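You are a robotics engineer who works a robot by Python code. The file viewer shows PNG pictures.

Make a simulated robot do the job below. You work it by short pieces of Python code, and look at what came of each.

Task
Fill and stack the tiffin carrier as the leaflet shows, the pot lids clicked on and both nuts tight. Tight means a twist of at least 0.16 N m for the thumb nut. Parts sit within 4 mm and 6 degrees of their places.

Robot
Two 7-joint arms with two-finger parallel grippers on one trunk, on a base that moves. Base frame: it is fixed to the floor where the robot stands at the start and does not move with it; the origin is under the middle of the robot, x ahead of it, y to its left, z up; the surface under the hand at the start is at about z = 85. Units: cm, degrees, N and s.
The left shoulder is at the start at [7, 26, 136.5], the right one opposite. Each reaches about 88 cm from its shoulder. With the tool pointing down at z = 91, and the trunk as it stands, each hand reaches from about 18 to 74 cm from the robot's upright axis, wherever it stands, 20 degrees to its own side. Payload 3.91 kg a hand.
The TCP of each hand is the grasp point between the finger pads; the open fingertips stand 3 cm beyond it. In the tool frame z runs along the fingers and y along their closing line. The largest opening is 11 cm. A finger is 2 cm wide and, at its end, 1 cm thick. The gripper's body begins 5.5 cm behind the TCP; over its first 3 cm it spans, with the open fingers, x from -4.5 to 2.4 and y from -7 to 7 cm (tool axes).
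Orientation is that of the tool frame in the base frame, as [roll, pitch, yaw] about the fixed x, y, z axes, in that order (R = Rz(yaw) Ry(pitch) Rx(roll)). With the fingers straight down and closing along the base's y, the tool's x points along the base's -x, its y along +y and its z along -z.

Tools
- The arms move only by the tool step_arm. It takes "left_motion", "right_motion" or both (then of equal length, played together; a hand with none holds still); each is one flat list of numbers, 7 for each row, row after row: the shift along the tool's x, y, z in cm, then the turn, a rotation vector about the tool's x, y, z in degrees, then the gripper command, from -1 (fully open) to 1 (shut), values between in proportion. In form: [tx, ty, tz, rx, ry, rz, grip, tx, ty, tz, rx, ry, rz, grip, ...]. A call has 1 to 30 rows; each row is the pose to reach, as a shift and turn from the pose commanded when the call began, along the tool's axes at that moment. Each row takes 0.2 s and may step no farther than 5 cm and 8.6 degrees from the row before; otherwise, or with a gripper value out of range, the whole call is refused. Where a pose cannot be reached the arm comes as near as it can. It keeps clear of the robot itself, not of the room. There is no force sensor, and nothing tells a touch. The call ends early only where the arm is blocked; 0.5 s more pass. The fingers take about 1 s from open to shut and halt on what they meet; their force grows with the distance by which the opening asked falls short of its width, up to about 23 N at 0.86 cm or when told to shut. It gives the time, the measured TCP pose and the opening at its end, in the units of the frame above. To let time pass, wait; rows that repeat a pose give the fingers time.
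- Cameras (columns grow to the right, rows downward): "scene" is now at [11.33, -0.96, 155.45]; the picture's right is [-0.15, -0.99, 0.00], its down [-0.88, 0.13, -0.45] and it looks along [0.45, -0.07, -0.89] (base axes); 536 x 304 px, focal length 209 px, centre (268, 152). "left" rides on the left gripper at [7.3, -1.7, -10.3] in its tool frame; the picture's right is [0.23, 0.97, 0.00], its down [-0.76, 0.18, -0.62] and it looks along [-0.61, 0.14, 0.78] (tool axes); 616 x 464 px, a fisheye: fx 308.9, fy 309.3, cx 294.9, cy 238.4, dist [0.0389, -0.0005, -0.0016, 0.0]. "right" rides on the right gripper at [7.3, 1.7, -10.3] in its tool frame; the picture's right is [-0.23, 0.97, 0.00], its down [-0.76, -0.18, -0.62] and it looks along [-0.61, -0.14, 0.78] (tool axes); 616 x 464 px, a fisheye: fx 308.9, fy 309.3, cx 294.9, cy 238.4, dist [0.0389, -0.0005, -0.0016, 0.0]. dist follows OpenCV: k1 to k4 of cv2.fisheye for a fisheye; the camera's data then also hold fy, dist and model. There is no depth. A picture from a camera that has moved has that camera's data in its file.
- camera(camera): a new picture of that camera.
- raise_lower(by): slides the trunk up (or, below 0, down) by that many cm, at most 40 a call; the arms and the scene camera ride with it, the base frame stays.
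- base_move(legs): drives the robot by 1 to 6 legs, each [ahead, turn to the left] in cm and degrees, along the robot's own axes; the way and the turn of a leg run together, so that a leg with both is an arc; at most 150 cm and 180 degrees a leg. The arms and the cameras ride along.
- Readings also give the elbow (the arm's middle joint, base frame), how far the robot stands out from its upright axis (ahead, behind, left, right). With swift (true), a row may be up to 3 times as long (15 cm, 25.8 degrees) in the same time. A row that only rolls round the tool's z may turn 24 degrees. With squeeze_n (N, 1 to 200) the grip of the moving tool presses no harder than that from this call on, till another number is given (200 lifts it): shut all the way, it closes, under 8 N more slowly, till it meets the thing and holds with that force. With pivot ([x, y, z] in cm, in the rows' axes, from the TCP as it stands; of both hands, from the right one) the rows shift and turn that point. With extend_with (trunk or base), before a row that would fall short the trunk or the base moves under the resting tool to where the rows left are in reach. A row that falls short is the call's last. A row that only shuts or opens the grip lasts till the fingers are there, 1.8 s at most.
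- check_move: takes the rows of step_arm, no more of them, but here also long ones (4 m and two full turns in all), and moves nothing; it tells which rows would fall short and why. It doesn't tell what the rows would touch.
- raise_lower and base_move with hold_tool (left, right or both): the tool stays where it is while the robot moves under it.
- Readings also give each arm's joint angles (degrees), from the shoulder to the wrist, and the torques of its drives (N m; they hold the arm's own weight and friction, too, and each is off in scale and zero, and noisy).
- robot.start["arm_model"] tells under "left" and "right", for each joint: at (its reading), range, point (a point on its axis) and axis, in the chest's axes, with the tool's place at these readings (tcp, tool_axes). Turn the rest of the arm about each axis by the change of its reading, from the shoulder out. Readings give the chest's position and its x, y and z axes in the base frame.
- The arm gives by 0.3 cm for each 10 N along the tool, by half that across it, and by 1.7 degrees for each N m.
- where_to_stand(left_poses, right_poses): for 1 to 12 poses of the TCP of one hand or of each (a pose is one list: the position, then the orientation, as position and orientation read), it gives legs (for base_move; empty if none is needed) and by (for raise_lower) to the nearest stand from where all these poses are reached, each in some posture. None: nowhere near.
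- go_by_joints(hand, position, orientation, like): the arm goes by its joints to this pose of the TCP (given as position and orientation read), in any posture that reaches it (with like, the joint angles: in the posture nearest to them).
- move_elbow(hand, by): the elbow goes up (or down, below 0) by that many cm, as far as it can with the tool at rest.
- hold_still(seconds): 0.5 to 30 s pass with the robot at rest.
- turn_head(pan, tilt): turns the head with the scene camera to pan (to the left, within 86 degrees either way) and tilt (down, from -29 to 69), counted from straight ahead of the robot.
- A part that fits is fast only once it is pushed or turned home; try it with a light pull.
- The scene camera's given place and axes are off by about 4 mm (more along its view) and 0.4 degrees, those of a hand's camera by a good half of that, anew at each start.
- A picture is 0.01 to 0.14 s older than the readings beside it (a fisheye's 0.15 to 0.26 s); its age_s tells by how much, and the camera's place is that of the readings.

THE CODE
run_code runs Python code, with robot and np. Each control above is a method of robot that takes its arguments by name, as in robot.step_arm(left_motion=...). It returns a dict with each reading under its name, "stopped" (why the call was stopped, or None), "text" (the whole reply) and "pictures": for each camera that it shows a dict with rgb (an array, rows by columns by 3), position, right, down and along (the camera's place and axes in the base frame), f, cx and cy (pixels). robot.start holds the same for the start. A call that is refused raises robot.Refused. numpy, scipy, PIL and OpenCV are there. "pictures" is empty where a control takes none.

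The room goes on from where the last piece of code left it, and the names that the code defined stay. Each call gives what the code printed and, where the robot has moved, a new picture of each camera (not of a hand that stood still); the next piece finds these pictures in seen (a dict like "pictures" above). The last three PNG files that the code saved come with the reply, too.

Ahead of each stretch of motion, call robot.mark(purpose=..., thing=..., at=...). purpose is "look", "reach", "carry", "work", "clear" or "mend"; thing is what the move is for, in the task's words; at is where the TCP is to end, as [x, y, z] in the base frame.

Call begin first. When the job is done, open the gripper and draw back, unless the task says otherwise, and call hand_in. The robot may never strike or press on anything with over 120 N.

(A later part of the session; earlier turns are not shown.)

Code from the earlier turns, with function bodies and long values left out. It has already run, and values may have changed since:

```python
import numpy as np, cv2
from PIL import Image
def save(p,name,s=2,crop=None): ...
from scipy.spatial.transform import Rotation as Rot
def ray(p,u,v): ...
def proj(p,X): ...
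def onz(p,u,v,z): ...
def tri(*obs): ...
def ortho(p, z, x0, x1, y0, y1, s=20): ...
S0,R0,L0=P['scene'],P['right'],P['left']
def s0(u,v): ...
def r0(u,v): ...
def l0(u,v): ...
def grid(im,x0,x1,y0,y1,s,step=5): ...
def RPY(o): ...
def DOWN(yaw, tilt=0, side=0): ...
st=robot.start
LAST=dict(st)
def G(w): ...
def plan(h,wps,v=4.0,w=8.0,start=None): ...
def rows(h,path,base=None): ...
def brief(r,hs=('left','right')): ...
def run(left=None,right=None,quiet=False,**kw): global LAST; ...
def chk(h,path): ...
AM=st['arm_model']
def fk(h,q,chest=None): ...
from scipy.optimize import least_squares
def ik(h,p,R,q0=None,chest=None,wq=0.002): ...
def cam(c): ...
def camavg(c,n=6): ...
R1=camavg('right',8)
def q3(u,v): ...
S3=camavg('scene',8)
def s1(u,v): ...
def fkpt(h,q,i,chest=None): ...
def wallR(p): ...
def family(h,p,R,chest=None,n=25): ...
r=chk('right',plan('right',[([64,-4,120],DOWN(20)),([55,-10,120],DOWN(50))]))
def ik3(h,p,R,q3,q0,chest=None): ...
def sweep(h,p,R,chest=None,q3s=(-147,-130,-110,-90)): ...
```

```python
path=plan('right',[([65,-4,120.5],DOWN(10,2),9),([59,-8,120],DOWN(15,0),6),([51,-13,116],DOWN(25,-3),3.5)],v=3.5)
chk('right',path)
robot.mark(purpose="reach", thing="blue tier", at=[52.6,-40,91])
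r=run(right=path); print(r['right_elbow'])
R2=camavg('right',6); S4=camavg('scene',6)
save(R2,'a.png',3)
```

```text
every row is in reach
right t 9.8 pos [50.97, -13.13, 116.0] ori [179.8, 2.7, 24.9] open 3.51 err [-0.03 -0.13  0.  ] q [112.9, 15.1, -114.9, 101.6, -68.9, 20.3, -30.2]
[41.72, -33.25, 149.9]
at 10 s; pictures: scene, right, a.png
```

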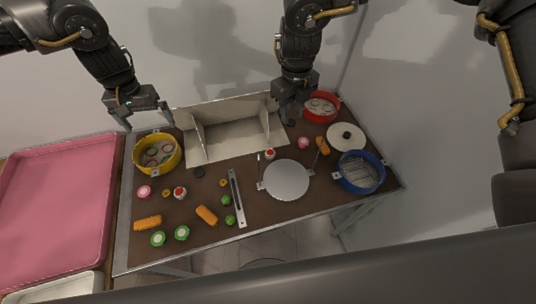

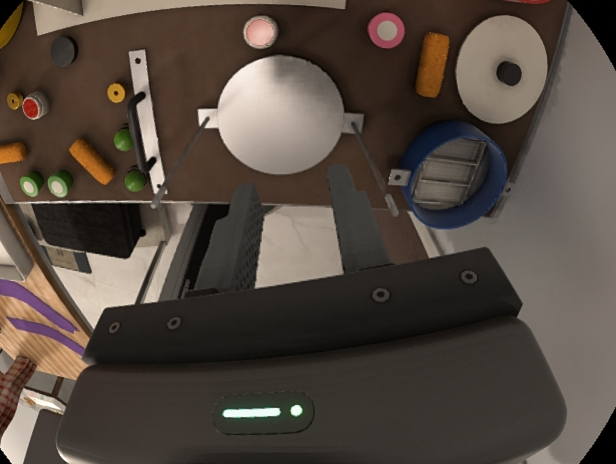

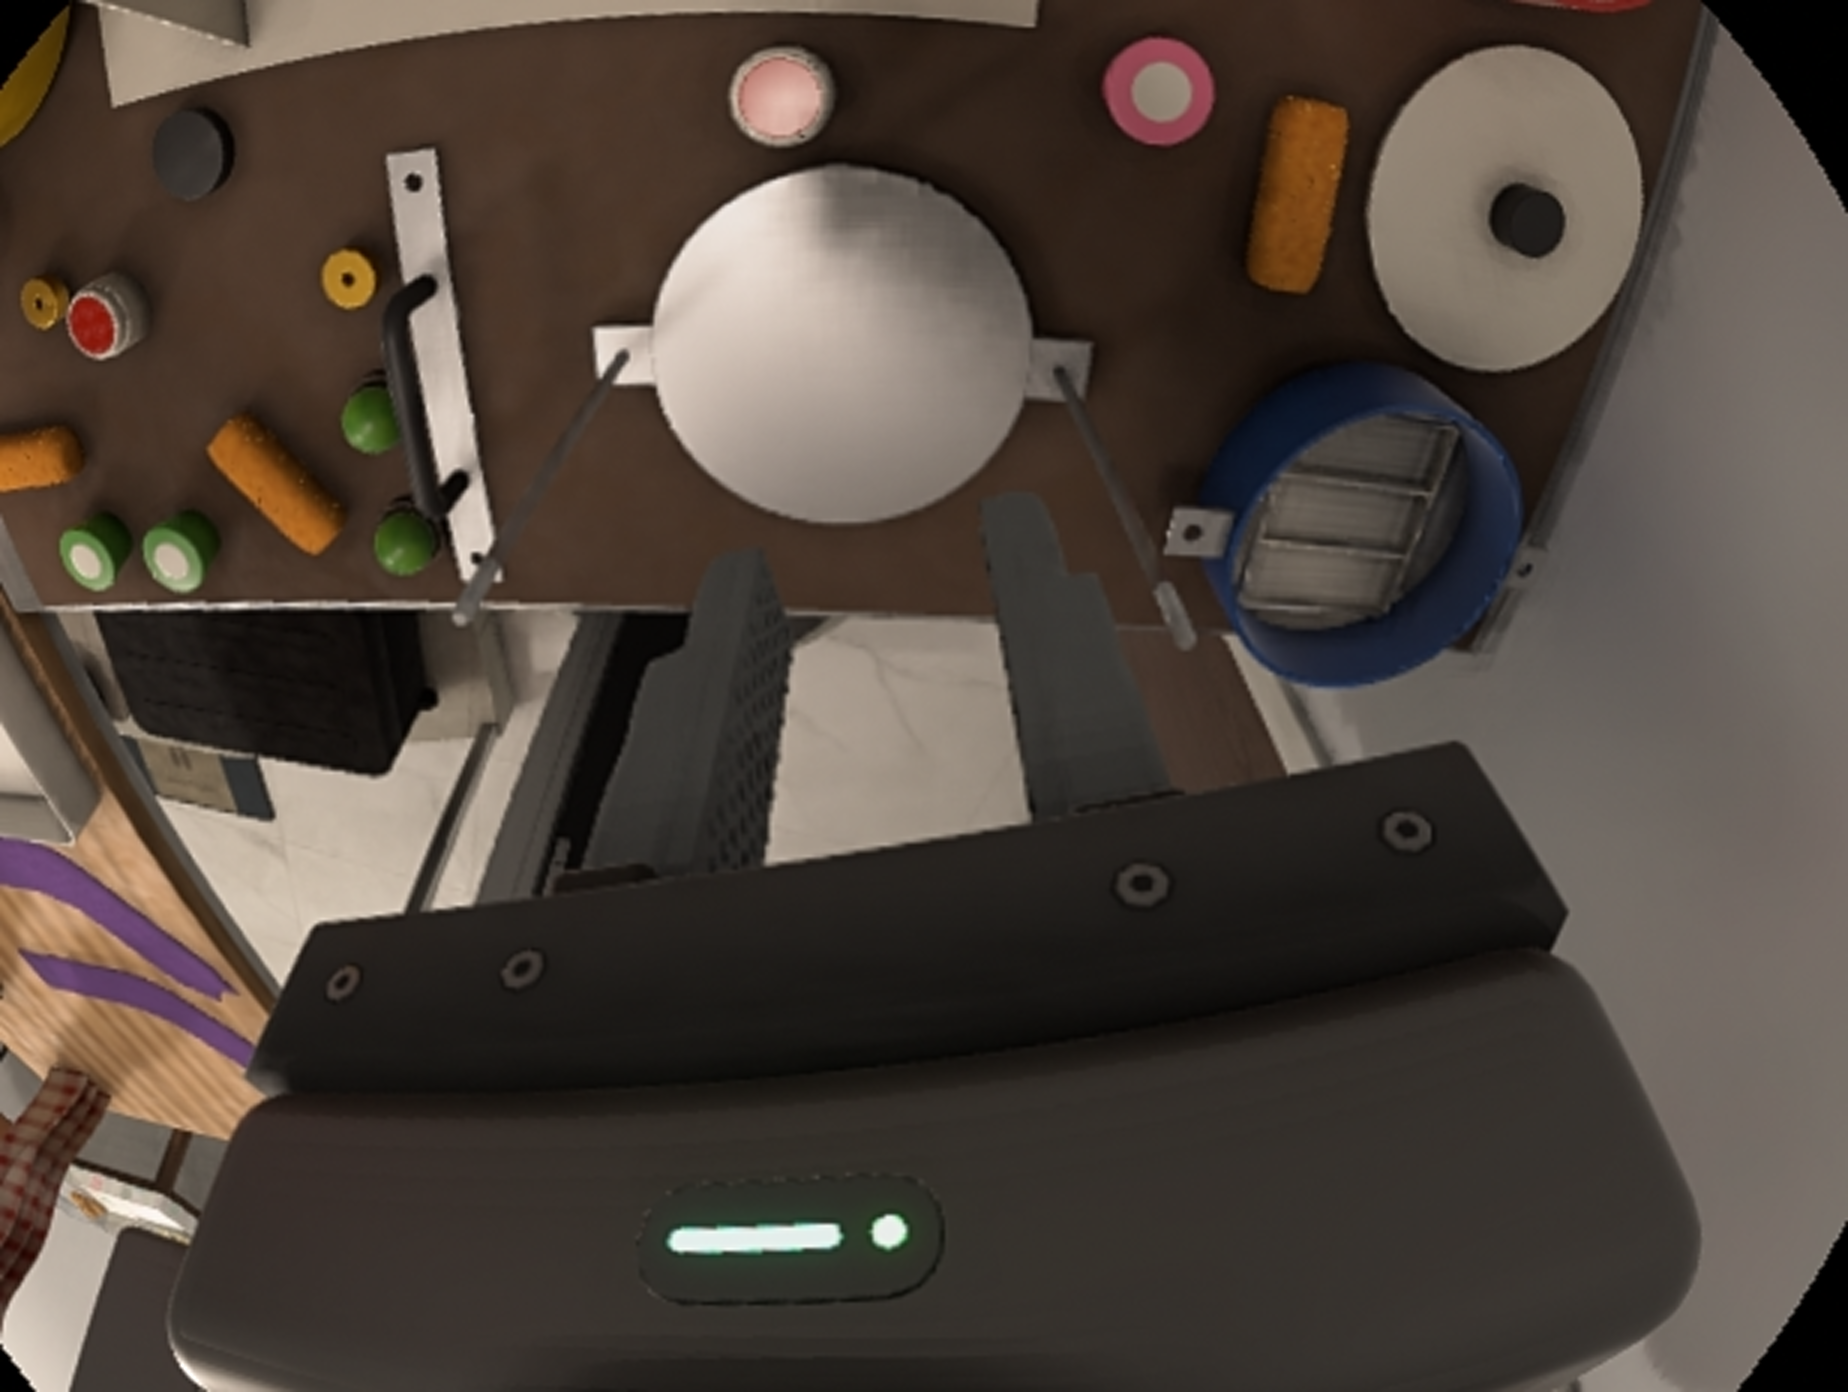

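```python
def blob(p,u,v,r):
    im=p['rgb'].astype(float); 
    for it in range(4):
        k=8; R_=r*1.55+0.8
        xs=np.arange(-R_,R_,1/k); X,Y=np.meshgrid(xs,xs); D=np.hypot(X,Y)
        pt=cv2.remap(im.astype(np.float32),(X+u).astype(np.float32),(Y+v).astype(np.float32),cv2.INTER_CUBIC)
        cin=np.median(pt[D<r*.5],0); cout=np.median(pt[(D>r*1.25+.4)&(D<R_)],0)
        d=cin-cout; t=((pt-cout)@d)/(d@d); w=np.clip((t-.35)/.3,0,1)*(D<r*1.3+.5)
        u+=(w*X).sum()/w.sum(); v+=(w*Y).sum()/w.sum()
    return u,v
VIEWS={'R0':R0,'R1':R1,'R2':R2,'L0':L0,'S0':S0,'S3':S3,'S4':S4}
def sc(n,u,v):
    if n in('R0','L0'): return (u+.5)/2.5-.5,(v+.5)/2.5-.5
    if n=='S0': return 100+(u+.5)/5-.5,30+(v+.5)/5-.5
    if n in('S3','S4'): return 100+(u+.5)/5-.5,50+(v+.5)/5-.5
    return q3(u,v)
raw={
'barfar':(.43,dict(R2=(413,182),L0=(347,60),S4=(655,607))),
'barnear':(.43,dict(R0=(1050,64),S4=(712,865),S0=(710,815))),
'nutA':(.33,dict(R0=(1178,365),R2=(348,279),S4=(617,661),S0=(610,621))),
'nutB':(.33,dict(R0=(1459,313),R2=(39,303),L0=(878,16),S4=(330,716),S0=(328,677))),
'potL':(1.45,dict(R0=(1415,315),R2=(93,324),S4=(395,707),S0=(393,668))),
'potR':(1.45,dict(R0=(856,590),L0=(66,169),S4=(852,511))),
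'pinkR':(1.15,dict(R0=(629,679),R2=(1161,92),S4=(1019,455))),
'pinkL':(1.15,dict(L0=(1034,93),S4=(217,707),S0=(217,668))),
'green2':(1.15,dict(R0=(1412,50),R2=(172,565),S4=(407,913),S0=(418,864))),
'green1':(1.15,dict(R2=(87,562),S4=(289,942),S0=(304,890))),
'blueL':(.43,dict(R0=(375,473),R2=(1193,532),S4=(1183,626),S0=(1174,581))),
'blueR':(.43,dict(R0=(152,591),R2=(1525,569),R1=(1671,744),S4=(1426,560))),
'yelN':(.43,dict(R0=(1506,433),L0=(923,190),S4=(276,613))),
'yelF':(.43,dict(R0=(1441,657),L0=(841,577),R1=(144,418))),
'redL':(.43,dict(R1=(1437,161),S4=(1004,289))),
'standFL':(0,dict(R0=(1349,458),R2=(112,107),L0=(690,191))),
'standFR':(0,dict(R0=(718,651),R2=(1036,27))),
}
OBS=[]; PT={}
for nm,(rad,d) in raw.items():
    X,_=tri(*[(VIEWS[n],*sc(n,*uv)) for n,uv in d.items()]); PT[nm]=X
    for n,uv in d.items():
        p=VIEWS[n]; u,v=sc(n,*uv)
        if rad>0:
            u1,v1=blob(p,u,v,rad*p['f']/np.linalg.norm(X-p['position']))
            if np.hypot(u1-u,v1-v)>0.8: print('moved',nm,n,round(u1-u,2),round(v1-v,2))
            else: u,v=u1,v1
        OBS.append((nm,n,u,v,0.25 if rad>0 else .5))
CAL={'R':np.zeros(6),'L':np.zeros(6),'S':np.zeros(6)}
def corr(p,c,e=None):
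    q=dict(p); M=np.stack([p['right'],p['down'],p['along']],1); U,_,V=np.linalg.svd(M); M=U@V
    if e is not None: c=c+e
    q['position']=p['position']+M@c[:3]; M=M@Rot.from_rotvec(np.radians(c[3:])).as_matrix()
    q['right'],q['down'],q['along']=M.T; return q
VE={}
def ba(extra=None,verbose=True):
    names=sorted({o[0] for o in OBS}); vs=sorted({o[1] for o in OBS})
    x0=np.r_[CAL['R'],CAL['L'],CAL['S'],np.zeros(6*len(vs)),np.concatenate([PT[n] for n in names])]
    def un(x):
        c={'R':x[:6],'L':x[6:12],'S':x[12:18]}; e={v:x[18+6*i:24+6*i] for i,v in enumerate(vs)}
        o=18+6*len(vs); return c,e,{n:x[o+3*i:o+3*i+3] for i,n in enumerate(names)}
    def f(x):
        c,e,X=un(x); V={v:corr(VIEWS[v],c[v[0]],e[v]) for v in vs}
        r=[(proj(V[v],X[n])-(u,w))/s for n,v,u,w,s in OBS]
        r+=[c['R']/.22,c['L']/.22,c['S']/.4]+[e[v]/np.array([.04,.04,.04,.06,.06,.06]) for v in vs]
        if extra: r+=extra(X,c)
        return np.concatenate(r)
    s=least_squares(f,x0,loss='soft_l1',f_scale=2); c,e,X=un(s.x); CAL.update(c); PT.update(X); VE.update(e)
    sd=np.sqrt(np.diag(np.linalg.inv(s.jac.T@s.jac)))
    if verbose:
        for i,k in enumerate('RLS'): print(k,CAL[k].round(2),sd[6*i:6*i+6].round(2))
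        for v in vs: print(v,e[v].round(2))
        for i,(n,v,u,w,sg) in enumerate(OBS):
            rr=s.fun[2*i:2*i+2]*sg
            if np.linalg.norm(rr)>0.5: print('res',n,v,rr.round(2))
        o=18+6*len(vs)
        for i,n in enumerate(names): print(n,PT[n].round(2),sd[o+3*i:o+3*i+3].round(2))
ba()
def C(v): return corr(VIEWS[v],CAL[v[0]],VE.get(v))
```

```text
moved potR R0 -0.7 0.65
moved potR S4 1.54 -0.44
moved blueR R0 0.68 -0.56
moved yelF R0 1.32 0.06
moved redL S4 0.26 1.15
R [ 0.02 -0.08 -0.55  0.02  0.04  0.14] [0.06 0.14 0.15 0.12 0.09 0.12]
L [-0.16 -0.08  0.08 -0.24  0.24 -0.06] [0.17 0.16 0.17 0.2  0.2  0.14]
S [ 0.35  0.39  0.09 -0.37  0.08 -0.06] [0.24 0.29 0.22 0.21 0.17 0.14]
L0 [-0.   -0.    0.   -0.02  0.02 -0.  ]
R0 [ 0.   -0.03  0.03  0.02  0.03 -0.02]
R1 [ 0.02 -0.01  0.02  0.    0.11 -0.08]
R2 [-0.02  0.04 -0.08 -0.03 -0.24  0.17]
S0 [ 0.    0.    0.01 -0.01 -0.01 -0.02]
S4 [ 0.    0.   -0.01  0.    0.01  0.02]
res potL S4 [0.14 0.68]
res green2 R0 [ 0.11 -0.58]
res standFR R0 [-0.63  0.1 ]
barfar [51.    7.31 85.96] [0.07 0.09 0.25]
barnear [31.48  4.53 85.94] [0.09 0.11 0.31]
blueL [ 42.04 -29.83  90.31] [0.07 0.11 0.25]
blueR [ 44.82 -49.19  90.47] [0.11 0.19 0.26]
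green1 [29.71 30.12 88.46] [0.14 0.18 0.26]
green2 [30.45 22.93 88.69] [0.12 0.16 0.25]
nutA [46.63 10.22 86.98] [0.07 0.1  0.25]
nutB [45.24 30.23 87.01] [0.11 0.17 0.25]
pinkL [46.28 37.4  88.29] [0.13 0.2  0.28]
pinkR [ 59.9  -22.65  88.16] [0.09 0.08 0.26]
potL [44.52 25.2  88.34] [0.1  0.16 0.25]
potR [56.23 -8.48 88.23] [0.09 0.06 0.26]
redL [ 76.32 -25.08  90.43] [0.12 0.15 0.31]
standFL [54.99 24.32 85.79] [0.1  0.16 0.26]
standFR [ 61.08 -17.62  85.69] [0.11 0.09 0.3 ]
yelF [71.8  36.23 89.96] [0.14 0.2  0.25]
yelN [51.82 33.47 90.48] [0.11 0.18 0.25]
at 10 s; pictures: none, as the robot has not moved
```

```python
def zoom(p,u,v,h=20,k=10,gain=1.0,pts=None):
    u0,v0=int(round(u))-h,int(round(v))-h
    xs=(np.arange(2*h*k)+.5)/k-.5; X,Y=np.meshgrid(xs+u0,xs+v0)
    im=np.clip(cv2.remap(p['rgb'],X.astype(np.float32),Y.astype(np.float32),cv2.INTER_CUBIC).astype(float)*gain,0,255).astype(np.uint8)
    for t in range(0,2*h):
        if (u0+t)%5==0:
            c=int((t+.5)*k); im[:8,c]=(0,255,255); cv2.putText(im,str(u0+t),(c-12,20),0,.35,(0,255,255),1); im[::10,c]=(0,200,200)
        if (v0+t)%5==0:
            c=int((t+.5)*k); im[c,:8]=(0,255,255); cv2.putText(im,str(v0+t),(9,c+4),0,.35,(0,255,255),1); im[c,::10]=(0,200,200)
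    if pts is not None:
        for a,b in np.reshape(pts,(-1,2)):
            cv2.circle(im,(int(round((a-u0+.5)*k)),int(round((b-v0+.5)*k))),2,(255,0,255),-1)
    return im
def sheet(ims,name,cols=4):
    ims=list(ims)
    while len(ims)%cols: ims.append(np.zeros_like(ims[0]))
    Image.fromarray(np.vstack([np.hstack(ims[i:i+cols]) for i in range(0,len(ims),cols)])).save(name)
def toolcam(v,pos,ori):
    p=dict(C(v) if isinstance(v,str) else v); R=RPY(ori); p['position']=R.inv().apply(p['position']-np.array(pos))
    for k in('right','down','along'): p[k]=R.inv().apply(p[k])
    return p
TR0=toolcam(R0,st['right_position'],st['right_orientation']); TR2=toolcam(R2,LAST['right_position'],LAST['right_orientation'])
print(TR0['position'],TR2['position'],TR0['along'],TR2['along'],TR0['right'],TR2['right'])
def tips(o): return np.array([[x,s*(o/2+t),3] for s in(-1,1) for x in(-1,1) for t in(0,1)])
a=proj(TR0,tips(11)); b=proj(TR0,tips(3.51))
sheet([zoom(R0,184,208,gain=2,pts=a),zoom(R0,410,162,gain=2,pts=a),zoom(R2,248,195,gain=2,pts=b),zoom(R2,338,175,gain=2,pts=b),
       zoom(R2,160,198,gain=1.3),zoom(R2,391,204,gain=1.3),zoom(R0,426,241,gain=1.3),zoom(R0,190,288,gain=1.3),
       zoom(R2,207,118),zoom(R2,353,123),zoom(R0,369,138),zoom(R0,222,189)],'a.png')
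```

```text
[  7.26507501   1.62265118 -10.24733567] [  7.27055922   1.89997699 -10.23729242] [-0.60771673 -0.1424585   0.78124052] [-0.60704106 -0.14353077  0.78156748] [-2.28100130e-01  9.73603374e-01  1.01890528e-04] [-0.2268189   0.97395552  0.00258348]
at 10 s; pictures: a.png
```

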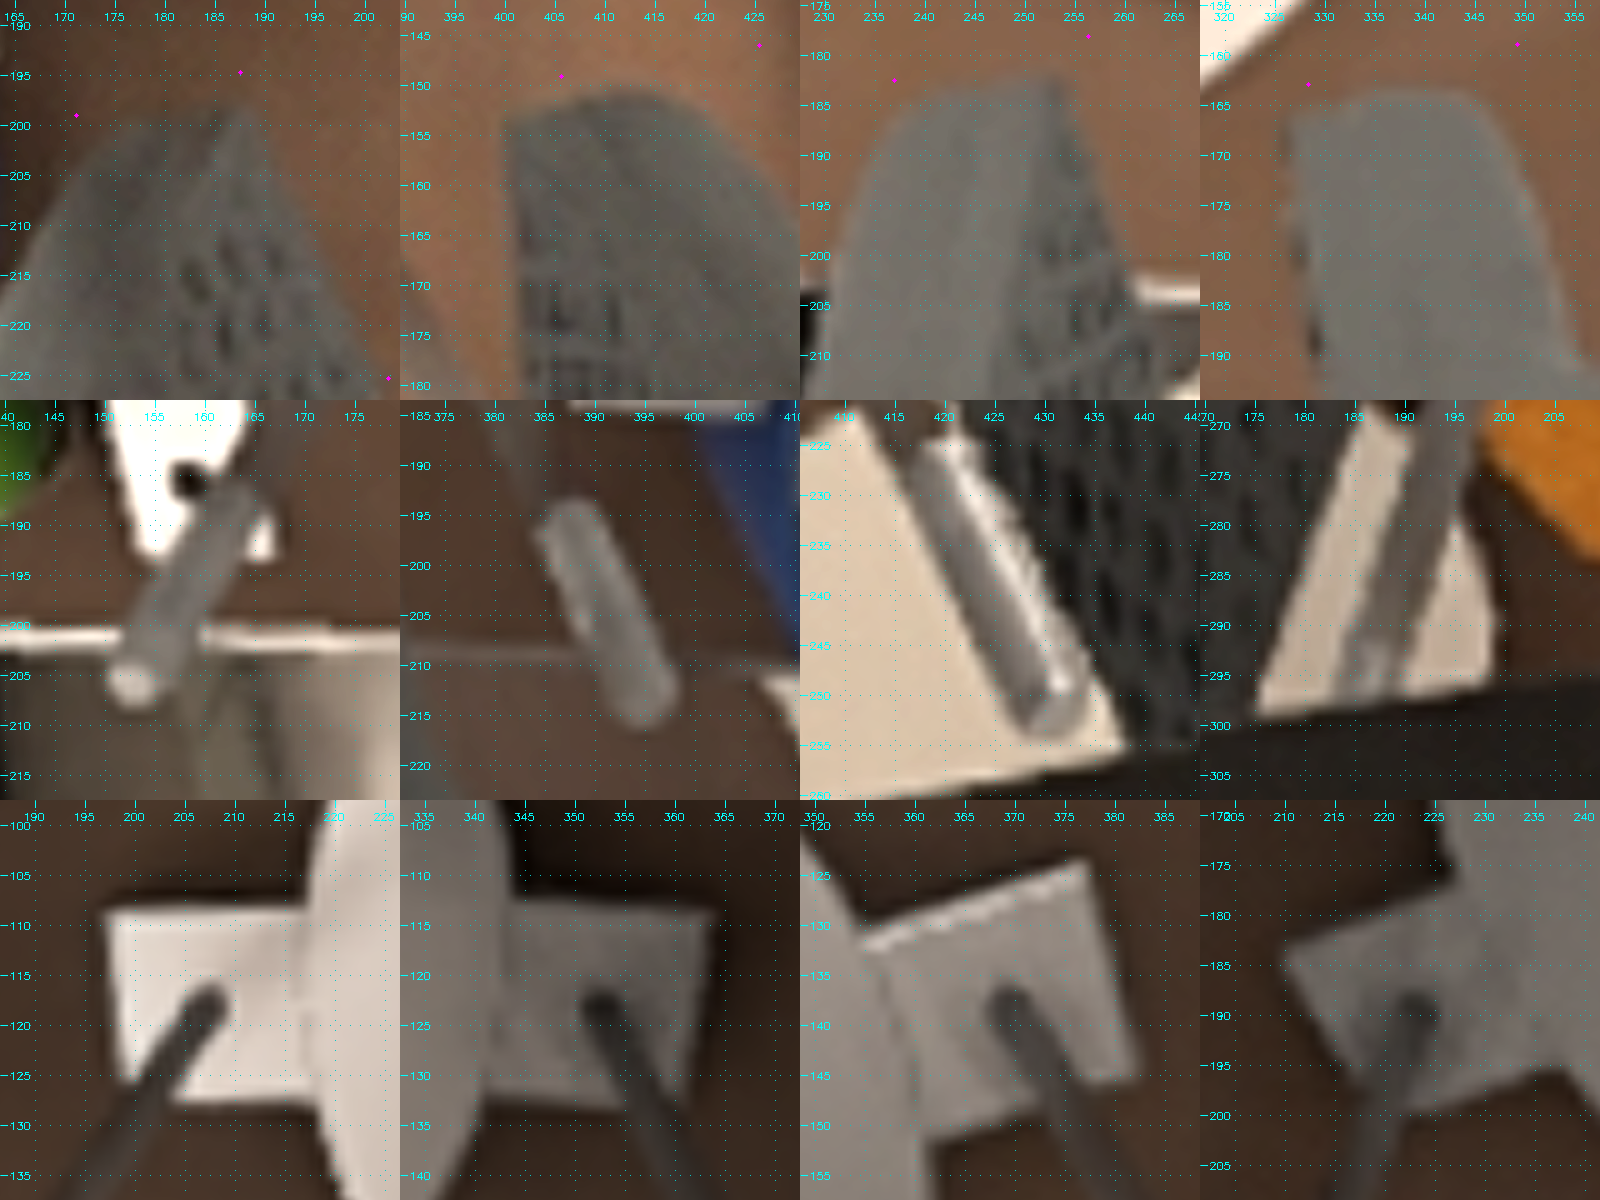

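```python
NOM={}
def nomcam(p,s):
    q={k:p[k] for k in('f','fy','cx','cy','dist','model')}
    q['position']=np.array([7.28,1.70*s,-10.27]); q['right']=np.array([-0.2272*s,0.9739,0.]); q['along']=np.array([-0.6070,-0.1416*s,0.7820]); q['down']=np.cross(q['along'],q['right']); return q
NOM['R']=nomcam(R0,1); NOM['L']=nomcam(L0,-1)
TL0=toolcam(L0,st['left_position'],st['left_orientation']); print(TL0['position'],TL0['along'],TL0['right'],TL0['down'],NOM['L']['down'])
FT=[('R',-5.5,187.7,198.3),('R',5.5,400.3,153.2),('R',-1.755,253.3,181.7),('R',1.755,325.8,165.9)]
for nm,d in {'rodLtop':dict(R2=(153.3,205.6),R0=(430.8,251.7)),'rodRtop':dict(R2=(395.2,213.3)),'rodLfoot':dict(R2=(207.3,118.0),R0=(369.4,137.7)),'rodRfoot':dict(R2=(352.6,123.0),R0=(223.2,189.5))}.items():
    for n,uv in d.items(): OBS.append((nm,n,*uv,.35))
PT.update(rodLtop=np.array([44.5,-3,105.5]),rodRtop=np.array([47.5,-23,105.5]),rodLfoot=np.array([44.5,-3,85.5]),rodRfoot=np.array([47.5,-23,85.5]))
OBS=[o for o in OBS if (o[0],o[1]) not in [('yelF','R0'),('potR','S4'),('redL','S4'),('redL','R1')]]
def extra(X,c):
    r=[(X['rodLtop']-X['rodLfoot'])[:2]/.02,(X['rodRtop']-X['rodRfoot'])[:2]/.02]
    for a,b in [('rodLtop','rodRtop'),('rodLfoot','rodRfoot'),('blueL','blueR'),('blueL','yelN'),('yelN','yelF'),('nutA','nutB'),('barfar','barnear'),('pinkL','pinkR'),('pinkR','green2'),('green1','green2'),('potL','potR'),('standFL','standFR')]:
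        r.append([(X[a][2]-X[b][2])/.03])
    d=lambda a,b: np.linalg.norm((X[a]-X[b])[:2])
    r.append([(d('blueL','blueR')-d('rodLtop','rodRtop'))/.03,(d('barfar','barnear')-d('rodLtop','rodRtop'))/.03,(d('yelN','yelF')-d('rodLtop','rodRtop'))/.03])
    for k,y,u,v in FT:
        e=proj(corr(NOM[k],c[k]),[0.9,y,3.0])-(u,v); r.append(e/np.array([.6,1.5]))
    return r
ba(extra)
print(np.linalg.norm(PT['rodLtop']-PT['rodRtop']))
for k,y,u,v in FT: print(proj(corr(NOM[k],CAL[k]),[0.9,y,3.0])-(u,v))
```

```text
[  7.31819266  -1.59       -10.41724322] [-0.60786497  0.141       0.78154027] [2.26499655e-01 9.74000000e-01 3.95316875e-04] [-0.7611122   0.1772     -0.62392934] [-0.7615898   0.1776704  -0.62332882]
R [ 0.06 -0.05 -0.37 -0.1   0.01  0.12] [0.03 0.05 0.06 0.09 0.1  0.11]
L [-0.4  -0.05  0.23 -0.11  0.09 -0.01] [0.17 0.13 0.11 0.17 0.16 0.13]
S [ 0.36  0.24  0.45 -0.39  0.14 -0.02] [0.22 0.28 0.16 0.22 0.16 0.13]
L0 [-0.01 -0.    0.01 -0.01  0.01 -0.  ]
R0 [-0.02 -0.05  0.   -0.   -0.02  0.  ]
R1 [ 0.02  0.02  0.01 -0.05  0.22 -0.27]
R2 [-0.03 -0.03 -0.18  0.08 -0.22  0.33]
S0 [-0.   -0.    0.01  0.   -0.01 -0.01]
S4 [ 0.    0.   -0.   -0.01  0.01  0.01]
res potL S4 [0.19 0.73]
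res green2 R0 [-0.08 -0.52]
res green2 R2 [-0.19 -1.28]
res standFR R0 [-0.77  0.06]
res standFR R2 [-0.47 -0.2 ]
barfar [51.06  7.11 86.09] [0.06 0.08 0.15]
barnear [31.67  4.37 86.08] [0.08 0.08 0.15]
blueL [ 42.09 -29.71  90.54] [0.07 0.08 0.12]
blueR [ 44.84 -49.1   90.56] [0.1  0.13 0.12]
green1 [29.93 29.86 88.52] [0.12 0.15 0.14]
green2 [30.68 22.85 88.52] [0.11 0.13 0.14]
nutA [46.73 10.02 87.09] [0.06 0.09 0.14]
nutB [45.38 29.92 87.08] [0.1  0.14 0.14]
pinkL [46.44 37.01 88.48] [0.11 0.16 0.14]
pinkR [ 59.82 -22.62  88.49] [0.07 0.07 0.14]
potL [44.65 24.93 88.41] [0.09 0.13 0.14]
potR [56.21 -8.56 88.41] [0.07 0.06 0.14]
rodLfoot [43.93 -3.14 86.28] [0.05 0.05 0.14]
rodLtop [ 43.93  -3.15 106.86] [0.05 0.05 0.08]
rodRfoot [ 46.73 -22.55  86.28] [0.06 0.06 0.14]
rodRtop [ 46.73 -22.55 106.85] [0.06 0.06 0.08]
standFL [55.06 24.02 85.91] [0.09 0.14 0.16]
standFR [ 61.03 -17.67  85.91] [0.09 0.09 0.16]
yelF [71.41 35.61 90.53] [0.11 0.17 0.13]
yelN [51.94 33.14 90.53] [0.1  0.15 0.12]
19.595390381256443
[0.48254985 0.23671062]
[-0.22074389  0.73812866]
[1.64490544 0.76613627]
[-1.1182014   1.77257066]
at 10 s; pictures: none, as the robot has not moved
```

```python
import inspect
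SV=np.array([.07,.07,.07,.15,.15,.15])
def ba(extra=None,verbose=True):
    names=sorted({o[0] for o in OBS}); vs=sorted({o[1] for o in OBS})
    x0=np.r_[CAL['R'],CAL['L'],CAL['S'],np.zeros(6*len(vs)),np.concatenate([PT[n] for n in names])]
    def un(x):
        c={'R':x[:6],'L':x[6:12],'S':x[12:18]}; e={v:x[18+6*i:24+6*i] for i,v in enumerate(vs)}
        o=18+6*len(vs); return c,e,{n:x[o+3*i:o+3*i+3] for i,n in enumerate(names)}
    def f(x):
        c,e,X=un(x); V={v:corr(VIEWS[v],c[v[0]],e[v]) for v in vs}
        r=[(proj(V[v],X[n])-(u,w))/s for n,v,u,w,s in OBS]
        r+=[c['R']/.22,c['L']/.22,c['S']/.4]+[e[v]/SV for v in vs]
        if extra: r+=extra(X,c)
        return np.concatenate(r)
    s=least_squares(f,x0,loss='soft_l1',f_scale=2); c,e,X=un(s.x); CAL.update(c); PT.update(X); VE.update(e)
    sd=np.sqrt(np.diag(np.linalg.inv(s.jac.T@s.jac)))
    if verbose:
        for i,k in enumerate('RLS'): print(k,CAL[k].round(2),sd[6*i:6*i+6].round(2))
        for v in vs: print(v,e[v].round(2))
        for i,(n,v,u,w,sg) in enumerate(OBS):
            rr=s.fun[2*i:2*i+2]*sg
            if np.linalg.norm(rr)>0.5: print('res',n,v,rr.round(2))
        o=18+6*len(vs)
        for i,n in enumerate(names): print(n,PT[n].round(2),sd[o+3*i:o+3*i+3].round(2))
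ba(extra)
def lortho(p,c,ang,z,hw=12,s=30,gain=1.4,step=2):
    # local top view: right = +a axis (angle ang from base x), up = a turned +90
    a=np.array([np.cos(np.radians(ang)),np.sin(np.radians(ang)),0]); b=np.array([-a[1],a[0],0])
    t=(np.arange(int(2*hw*s))+.5)/s-hw; A,B=np.meshgrid(t,-t)
    X=np.array([c[0],c[1],z])+A[...,None]*a+B[...,None]*b
    uv=proj(p,X).astype(np.float32); im=np.clip(cv2.remap(p['rgb'],uv[...,0],uv[...,1],cv2.INTER_CUBIC).astype(float)*gain,0,255).astype(np.uint8)
    for k in np.arange(-(hw//step)*step,hw,step):
        i=int((k+hw)*s)
        if 0<i<im.shape[0]:
            n=3 if abs(k)<1e-6 else 8
            im[::n,i]=(0,255,255); im[i,::n]=(0,255,255); cv2.putText(im,'%g'%k,(i+2,12),0,.4,(0,255,255),1); cv2.putText(im,'%g'%-k,(2,i-2),0,.4,(0,255,255),1)
    return im
cb=(PT['blueL']+PT['blueR'])/2; ab=np.degrees(np.arctan2(*(PT['blueR']-PT['blueL'])[1::-1])); print(cb,ab)
sheet([lortho(C(v),cb,ab,z,gain=2) for v in('R0','R2') for z in(91.3,87)],'a.png',2)
```

```text
R [ 0.06 -0.05 -0.33 -0.15  0.03  0.12] [0.04 0.05 0.06 0.12 0.12 0.13]
L [-0.39 -0.1   0.25 -0.11  0.06 -0.05] [0.19 0.14 0.12 0.18 0.17 0.16]
S [ 0.32  0.22  0.52 -0.37  0.16 -0.02] [0.23 0.28 0.19 0.23 0.18 0.16]
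L0 [-0.03 -0.01  0.02 -0.05  0.03 -0.02]
R0 [-0.02 -0.08 -0.02 -0.02 -0.04  0.03]
R1 [ 0.02  0.02  0.01 -0.08  0.23 -0.33]
R2 [-0.04 -0.02 -0.2   0.14 -0.25  0.39]
S0 [ 0.    0.    0.02 -0.01 -0.01 -0.03]
S4 [ 0.    0.01 -0.   -0.04  0.03  0.02]
res potL S4 [0.16 0.73]
res green2 R2 [-0.12 -1.2 ]
res standFR R0 [-0.8  -0.01]
res standFR R2 [-0.46 -0.25]
barfar [51.08  7.1  86.09] [0.08 0.1  0.17]
barnear [31.7   4.35 86.09] [0.1  0.09 0.17]
blueL [ 42.09 -29.69  90.58] [0.09 0.11 0.15]
blueR [ 44.84 -49.06  90.6 ] [0.13 0.16 0.15]
green1 [29.99 29.83 88.53] [0.14 0.17 0.16]
green2 [30.72 22.81 88.53] [0.13 0.15 0.16]
nutA [46.75 10.   87.1 ] [0.08 0.1  0.16]
nutB [45.4  29.87 87.1 ] [0.12 0.17 0.16]
pinkL [46.45 36.94 88.5 ] [0.13 0.19 0.17]
pinkR [ 59.81 -22.63  88.51] [0.09 0.09 0.16]
potL [44.68 24.91 88.41] [0.11 0.16 0.17]
potR [56.24 -8.57 88.41] [0.08 0.08 0.17]
rodLfoot [43.94 -3.15 86.32] [0.07 0.07 0.17]
rodLtop [ 43.94  -3.16 106.85] [0.07 0.06 0.1 ]
rodRfoot [ 46.73 -22.53  86.31] [0.08 0.08 0.17]
rodRtop [ 46.73 -22.53 106.85] [0.08 0.08 0.1 ]
standFL [55.07 23.98 85.93] [0.11 0.16 0.19]
standFR [ 61.03 -17.67  85.93] [0.1  0.1  0.19]
yelF [71.35 35.56 90.57] [0.13 0.19 0.15]
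yelN [51.93 33.07 90.57] [0.12 0.18 0.15]
[ 43.4661079  -39.37339944  90.59110007] -81.91315793134405
at 10 s; pictures: a.png
```

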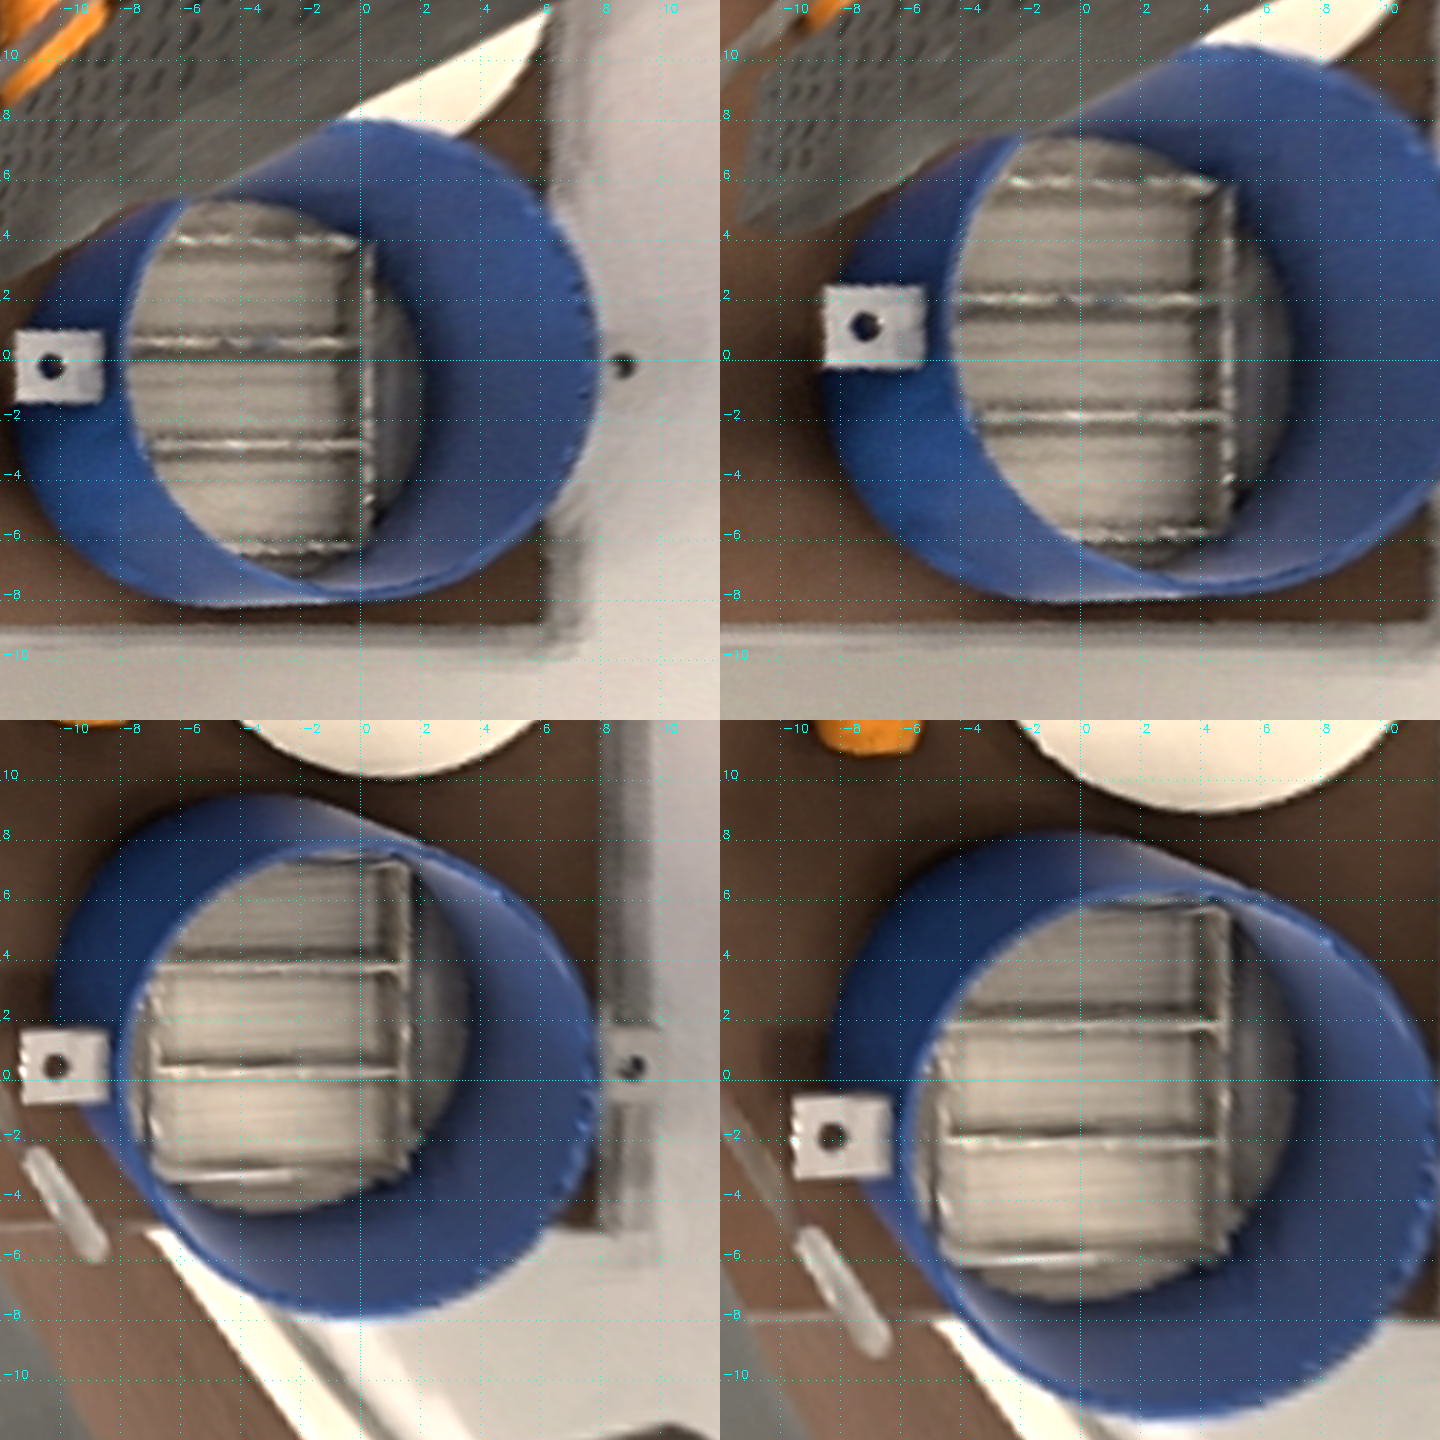

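```python
def dirv(a): return np.array([np.cos(np.radians(a)),np.sin(np.radians(a)),0.])
ap=ab+90-10; Rb=DOWN(ap+90,-33)
pb=np.array([cb[0],cb[1],90.9])+7.87*dirv(ap)+0.6*dirv(ap+90); print(pb)
fc=(PT['rodLtop']+PT['rodRtop'])/2; af=np.degrees(np.arctan2(*(PT['rodRtop']-PT['rodLtop'])[1::-1])); print(fc,af)
pp=np.array([fc[0],fc[1],91.5])+7.87*dirv(af+80)+0.6*dirv(af+170)
for nm,p,R in [('mid',[51.5,-26,113],DOWN(66,-23)),('pre',pb+[0,1,11],Rb),('pick',pb,Rb),('place up',pp+[0,0,21],Rb),('place 107',pp+[0,0,16],Rb),('place',pp,Rb)]:
    print(nm); sweep('right',p,R,q3s=(-147,-135,-125,-115))
path1=plan('right',[([51.5,-26,113],DOWN(66,-23),3.0),(pb+[0,1,11],Rb)],v=3.5)
chk('right',path1+plan('right',[(pb+[0,0,5],Rb),(pb,Rb),(pb+[0,0,5],Rb),(pb+[0,5,20],Rb),(pp+[0,0,21.5],Rb),(pp,Rb)],start=path1[-1]))
```

```text
[ 51.35175179 -39.03647149  90.9       ]
[ 45.33544745 -12.84624879 106.85175583] -81.81586444777075
mid
   q3 -147 ok [ 41. -29. 153.] wall 26 [ 120.    6. -147.   99.  -59.   30.  -79.]
   q3 -135 ok [ 42. -32. 150.] wall 22 [ 115.   12. -135.   96.  -73.   25.  -83.]
   q3 -125 ok [ 43. -34. 148.] wall 20 [ 110.   16. -125.   95.  -83.   20.  -86.]
   q3 -115 NO [ 43. -35. 145.] wall 19 [ 105.   18. -115.   93.  -93.   15.  -88.]
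pre
   q3 -147 ok [ 43. -36. 143.] wall 18 [ 103.   17. -147.   97.  -69.   -0. -104.]
   q3 -135 ok [ 43. -39. 140.] wall 15 [  98.   23. -135.   95.  -79.   -5. -107.]
   q3 -125 NO [ 42. -40. 137.] wall 14 [  94.   26. -125.   93.  -88.  -10. -109.]
   q3 -115 NO [ 42. -42. 135.] wall 13 [  89.   29. -115.   92.  -95.  -15. -111.]
pick
   q3 -147 ok [ 44. -35. 133.] wall 19 [  88.   16. -147.   82.  -64.   -6. -108.]
   q3 -135 ok [ 43. -37. 131.] wall 17 [  84.   21. -135.   80.  -73.  -12. -113.]
   q3 -125 ok [ 42. -39. 129.] wall 15 [  80.   24. -125.   78.  -79.  -18. -116.]
   q3 -115 NO [ 41. -40. 127.] wall 14 [  76.   26. -115.   76.  -85.  -24. -119.]
place up
   q3 -147 ok [ 40. -12. 150.] wall 42 [ 117.  -19. -147.   85.  -64.   36.  -91.]
   q3 -135 ok [ 42. -15. 148.] wall 39 [ 111.  -14. -135.   81.  -80.   28.  -98.]
   q3 -125 NO [ 43. -17. 145.] wall 37 [ 106.  -10. -125.   77.  -91.   20. -102.]
   q3 -115 NO [ 44. -18. 142.] wall 35 [ 101.   -8. -115.   74. -101.   12. -104.]
place 107
   q3 -147 ok [ 41. -12. 146.] wall 42 [ 109.  -19. -147.   81.  -66.   31.  -91.]
   q3 -135 ok [ 43. -15. 143.] wall 39 [ 104.  -14. -135.   77.  -81.   23.  -98.]
   q3 -125 NO [ 44. -17. 141.] wall 37 [  99.  -11. -125.   73.  -91.   15. -102.]
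   q3 -115 NO [ 44. -18. 138.] wall 36 [  94.   -8. -115.   70. -100.    6. -104.]
place
   q3 -147 ok [ 41. -12. 129.] wall 42 [  82.  -20. -147.   54.  -73.   18. -102.]
   q3 -135 ok [ 42. -13. 127.] wall 41 [  78.  -17. -135.   49.  -82.    7. -109.]
   q3 -125 NO [ 41. -14. 126.] wall 40 [  75.  -15. -125.   44.  -88.   -2. -114.]
   q3 -115 NO [ 41. -14. 124.] wall 40 [  72.  -14. -115.   40.  -93.  -12. -117.]
every row is in reach
at 10 s; pictures: scene
```

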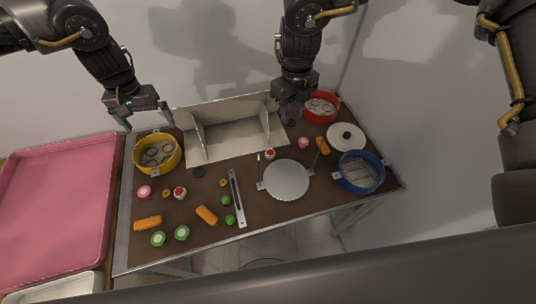

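```python
path1=plan('right',[([51.5,-26,113],DOWN(66,-23),3.0),(pb+[0,0.5,10],Rb),(pb+[0,0,6],Rb,None,2)],v=3.5)
r=run(right=path1); print(r['right_elbow'],r['chest position'])
R3=camavg('right',6); S5=camavg('scene',4); VIEWS['R3']=R3; VIEWS['S5']=S5
save(R3,'a.png',3); save(S5,'b.png',5,(220,60,460,240))
```

```text
right t 13.1 pos [51.45, -39.07, 96.91] ori [179.8, 32.9, 87.6] open 3.06 err [ 0.1  -0.03  0.01] q [94.9, 20.7, -140.7, 90.2, -72.1, -6.2, -107.8]
[42.92, -37.54, 136.81] [0.04, 0.04, 135.87]
at 13 s; pictures: scene, right, a.png, b.png
```

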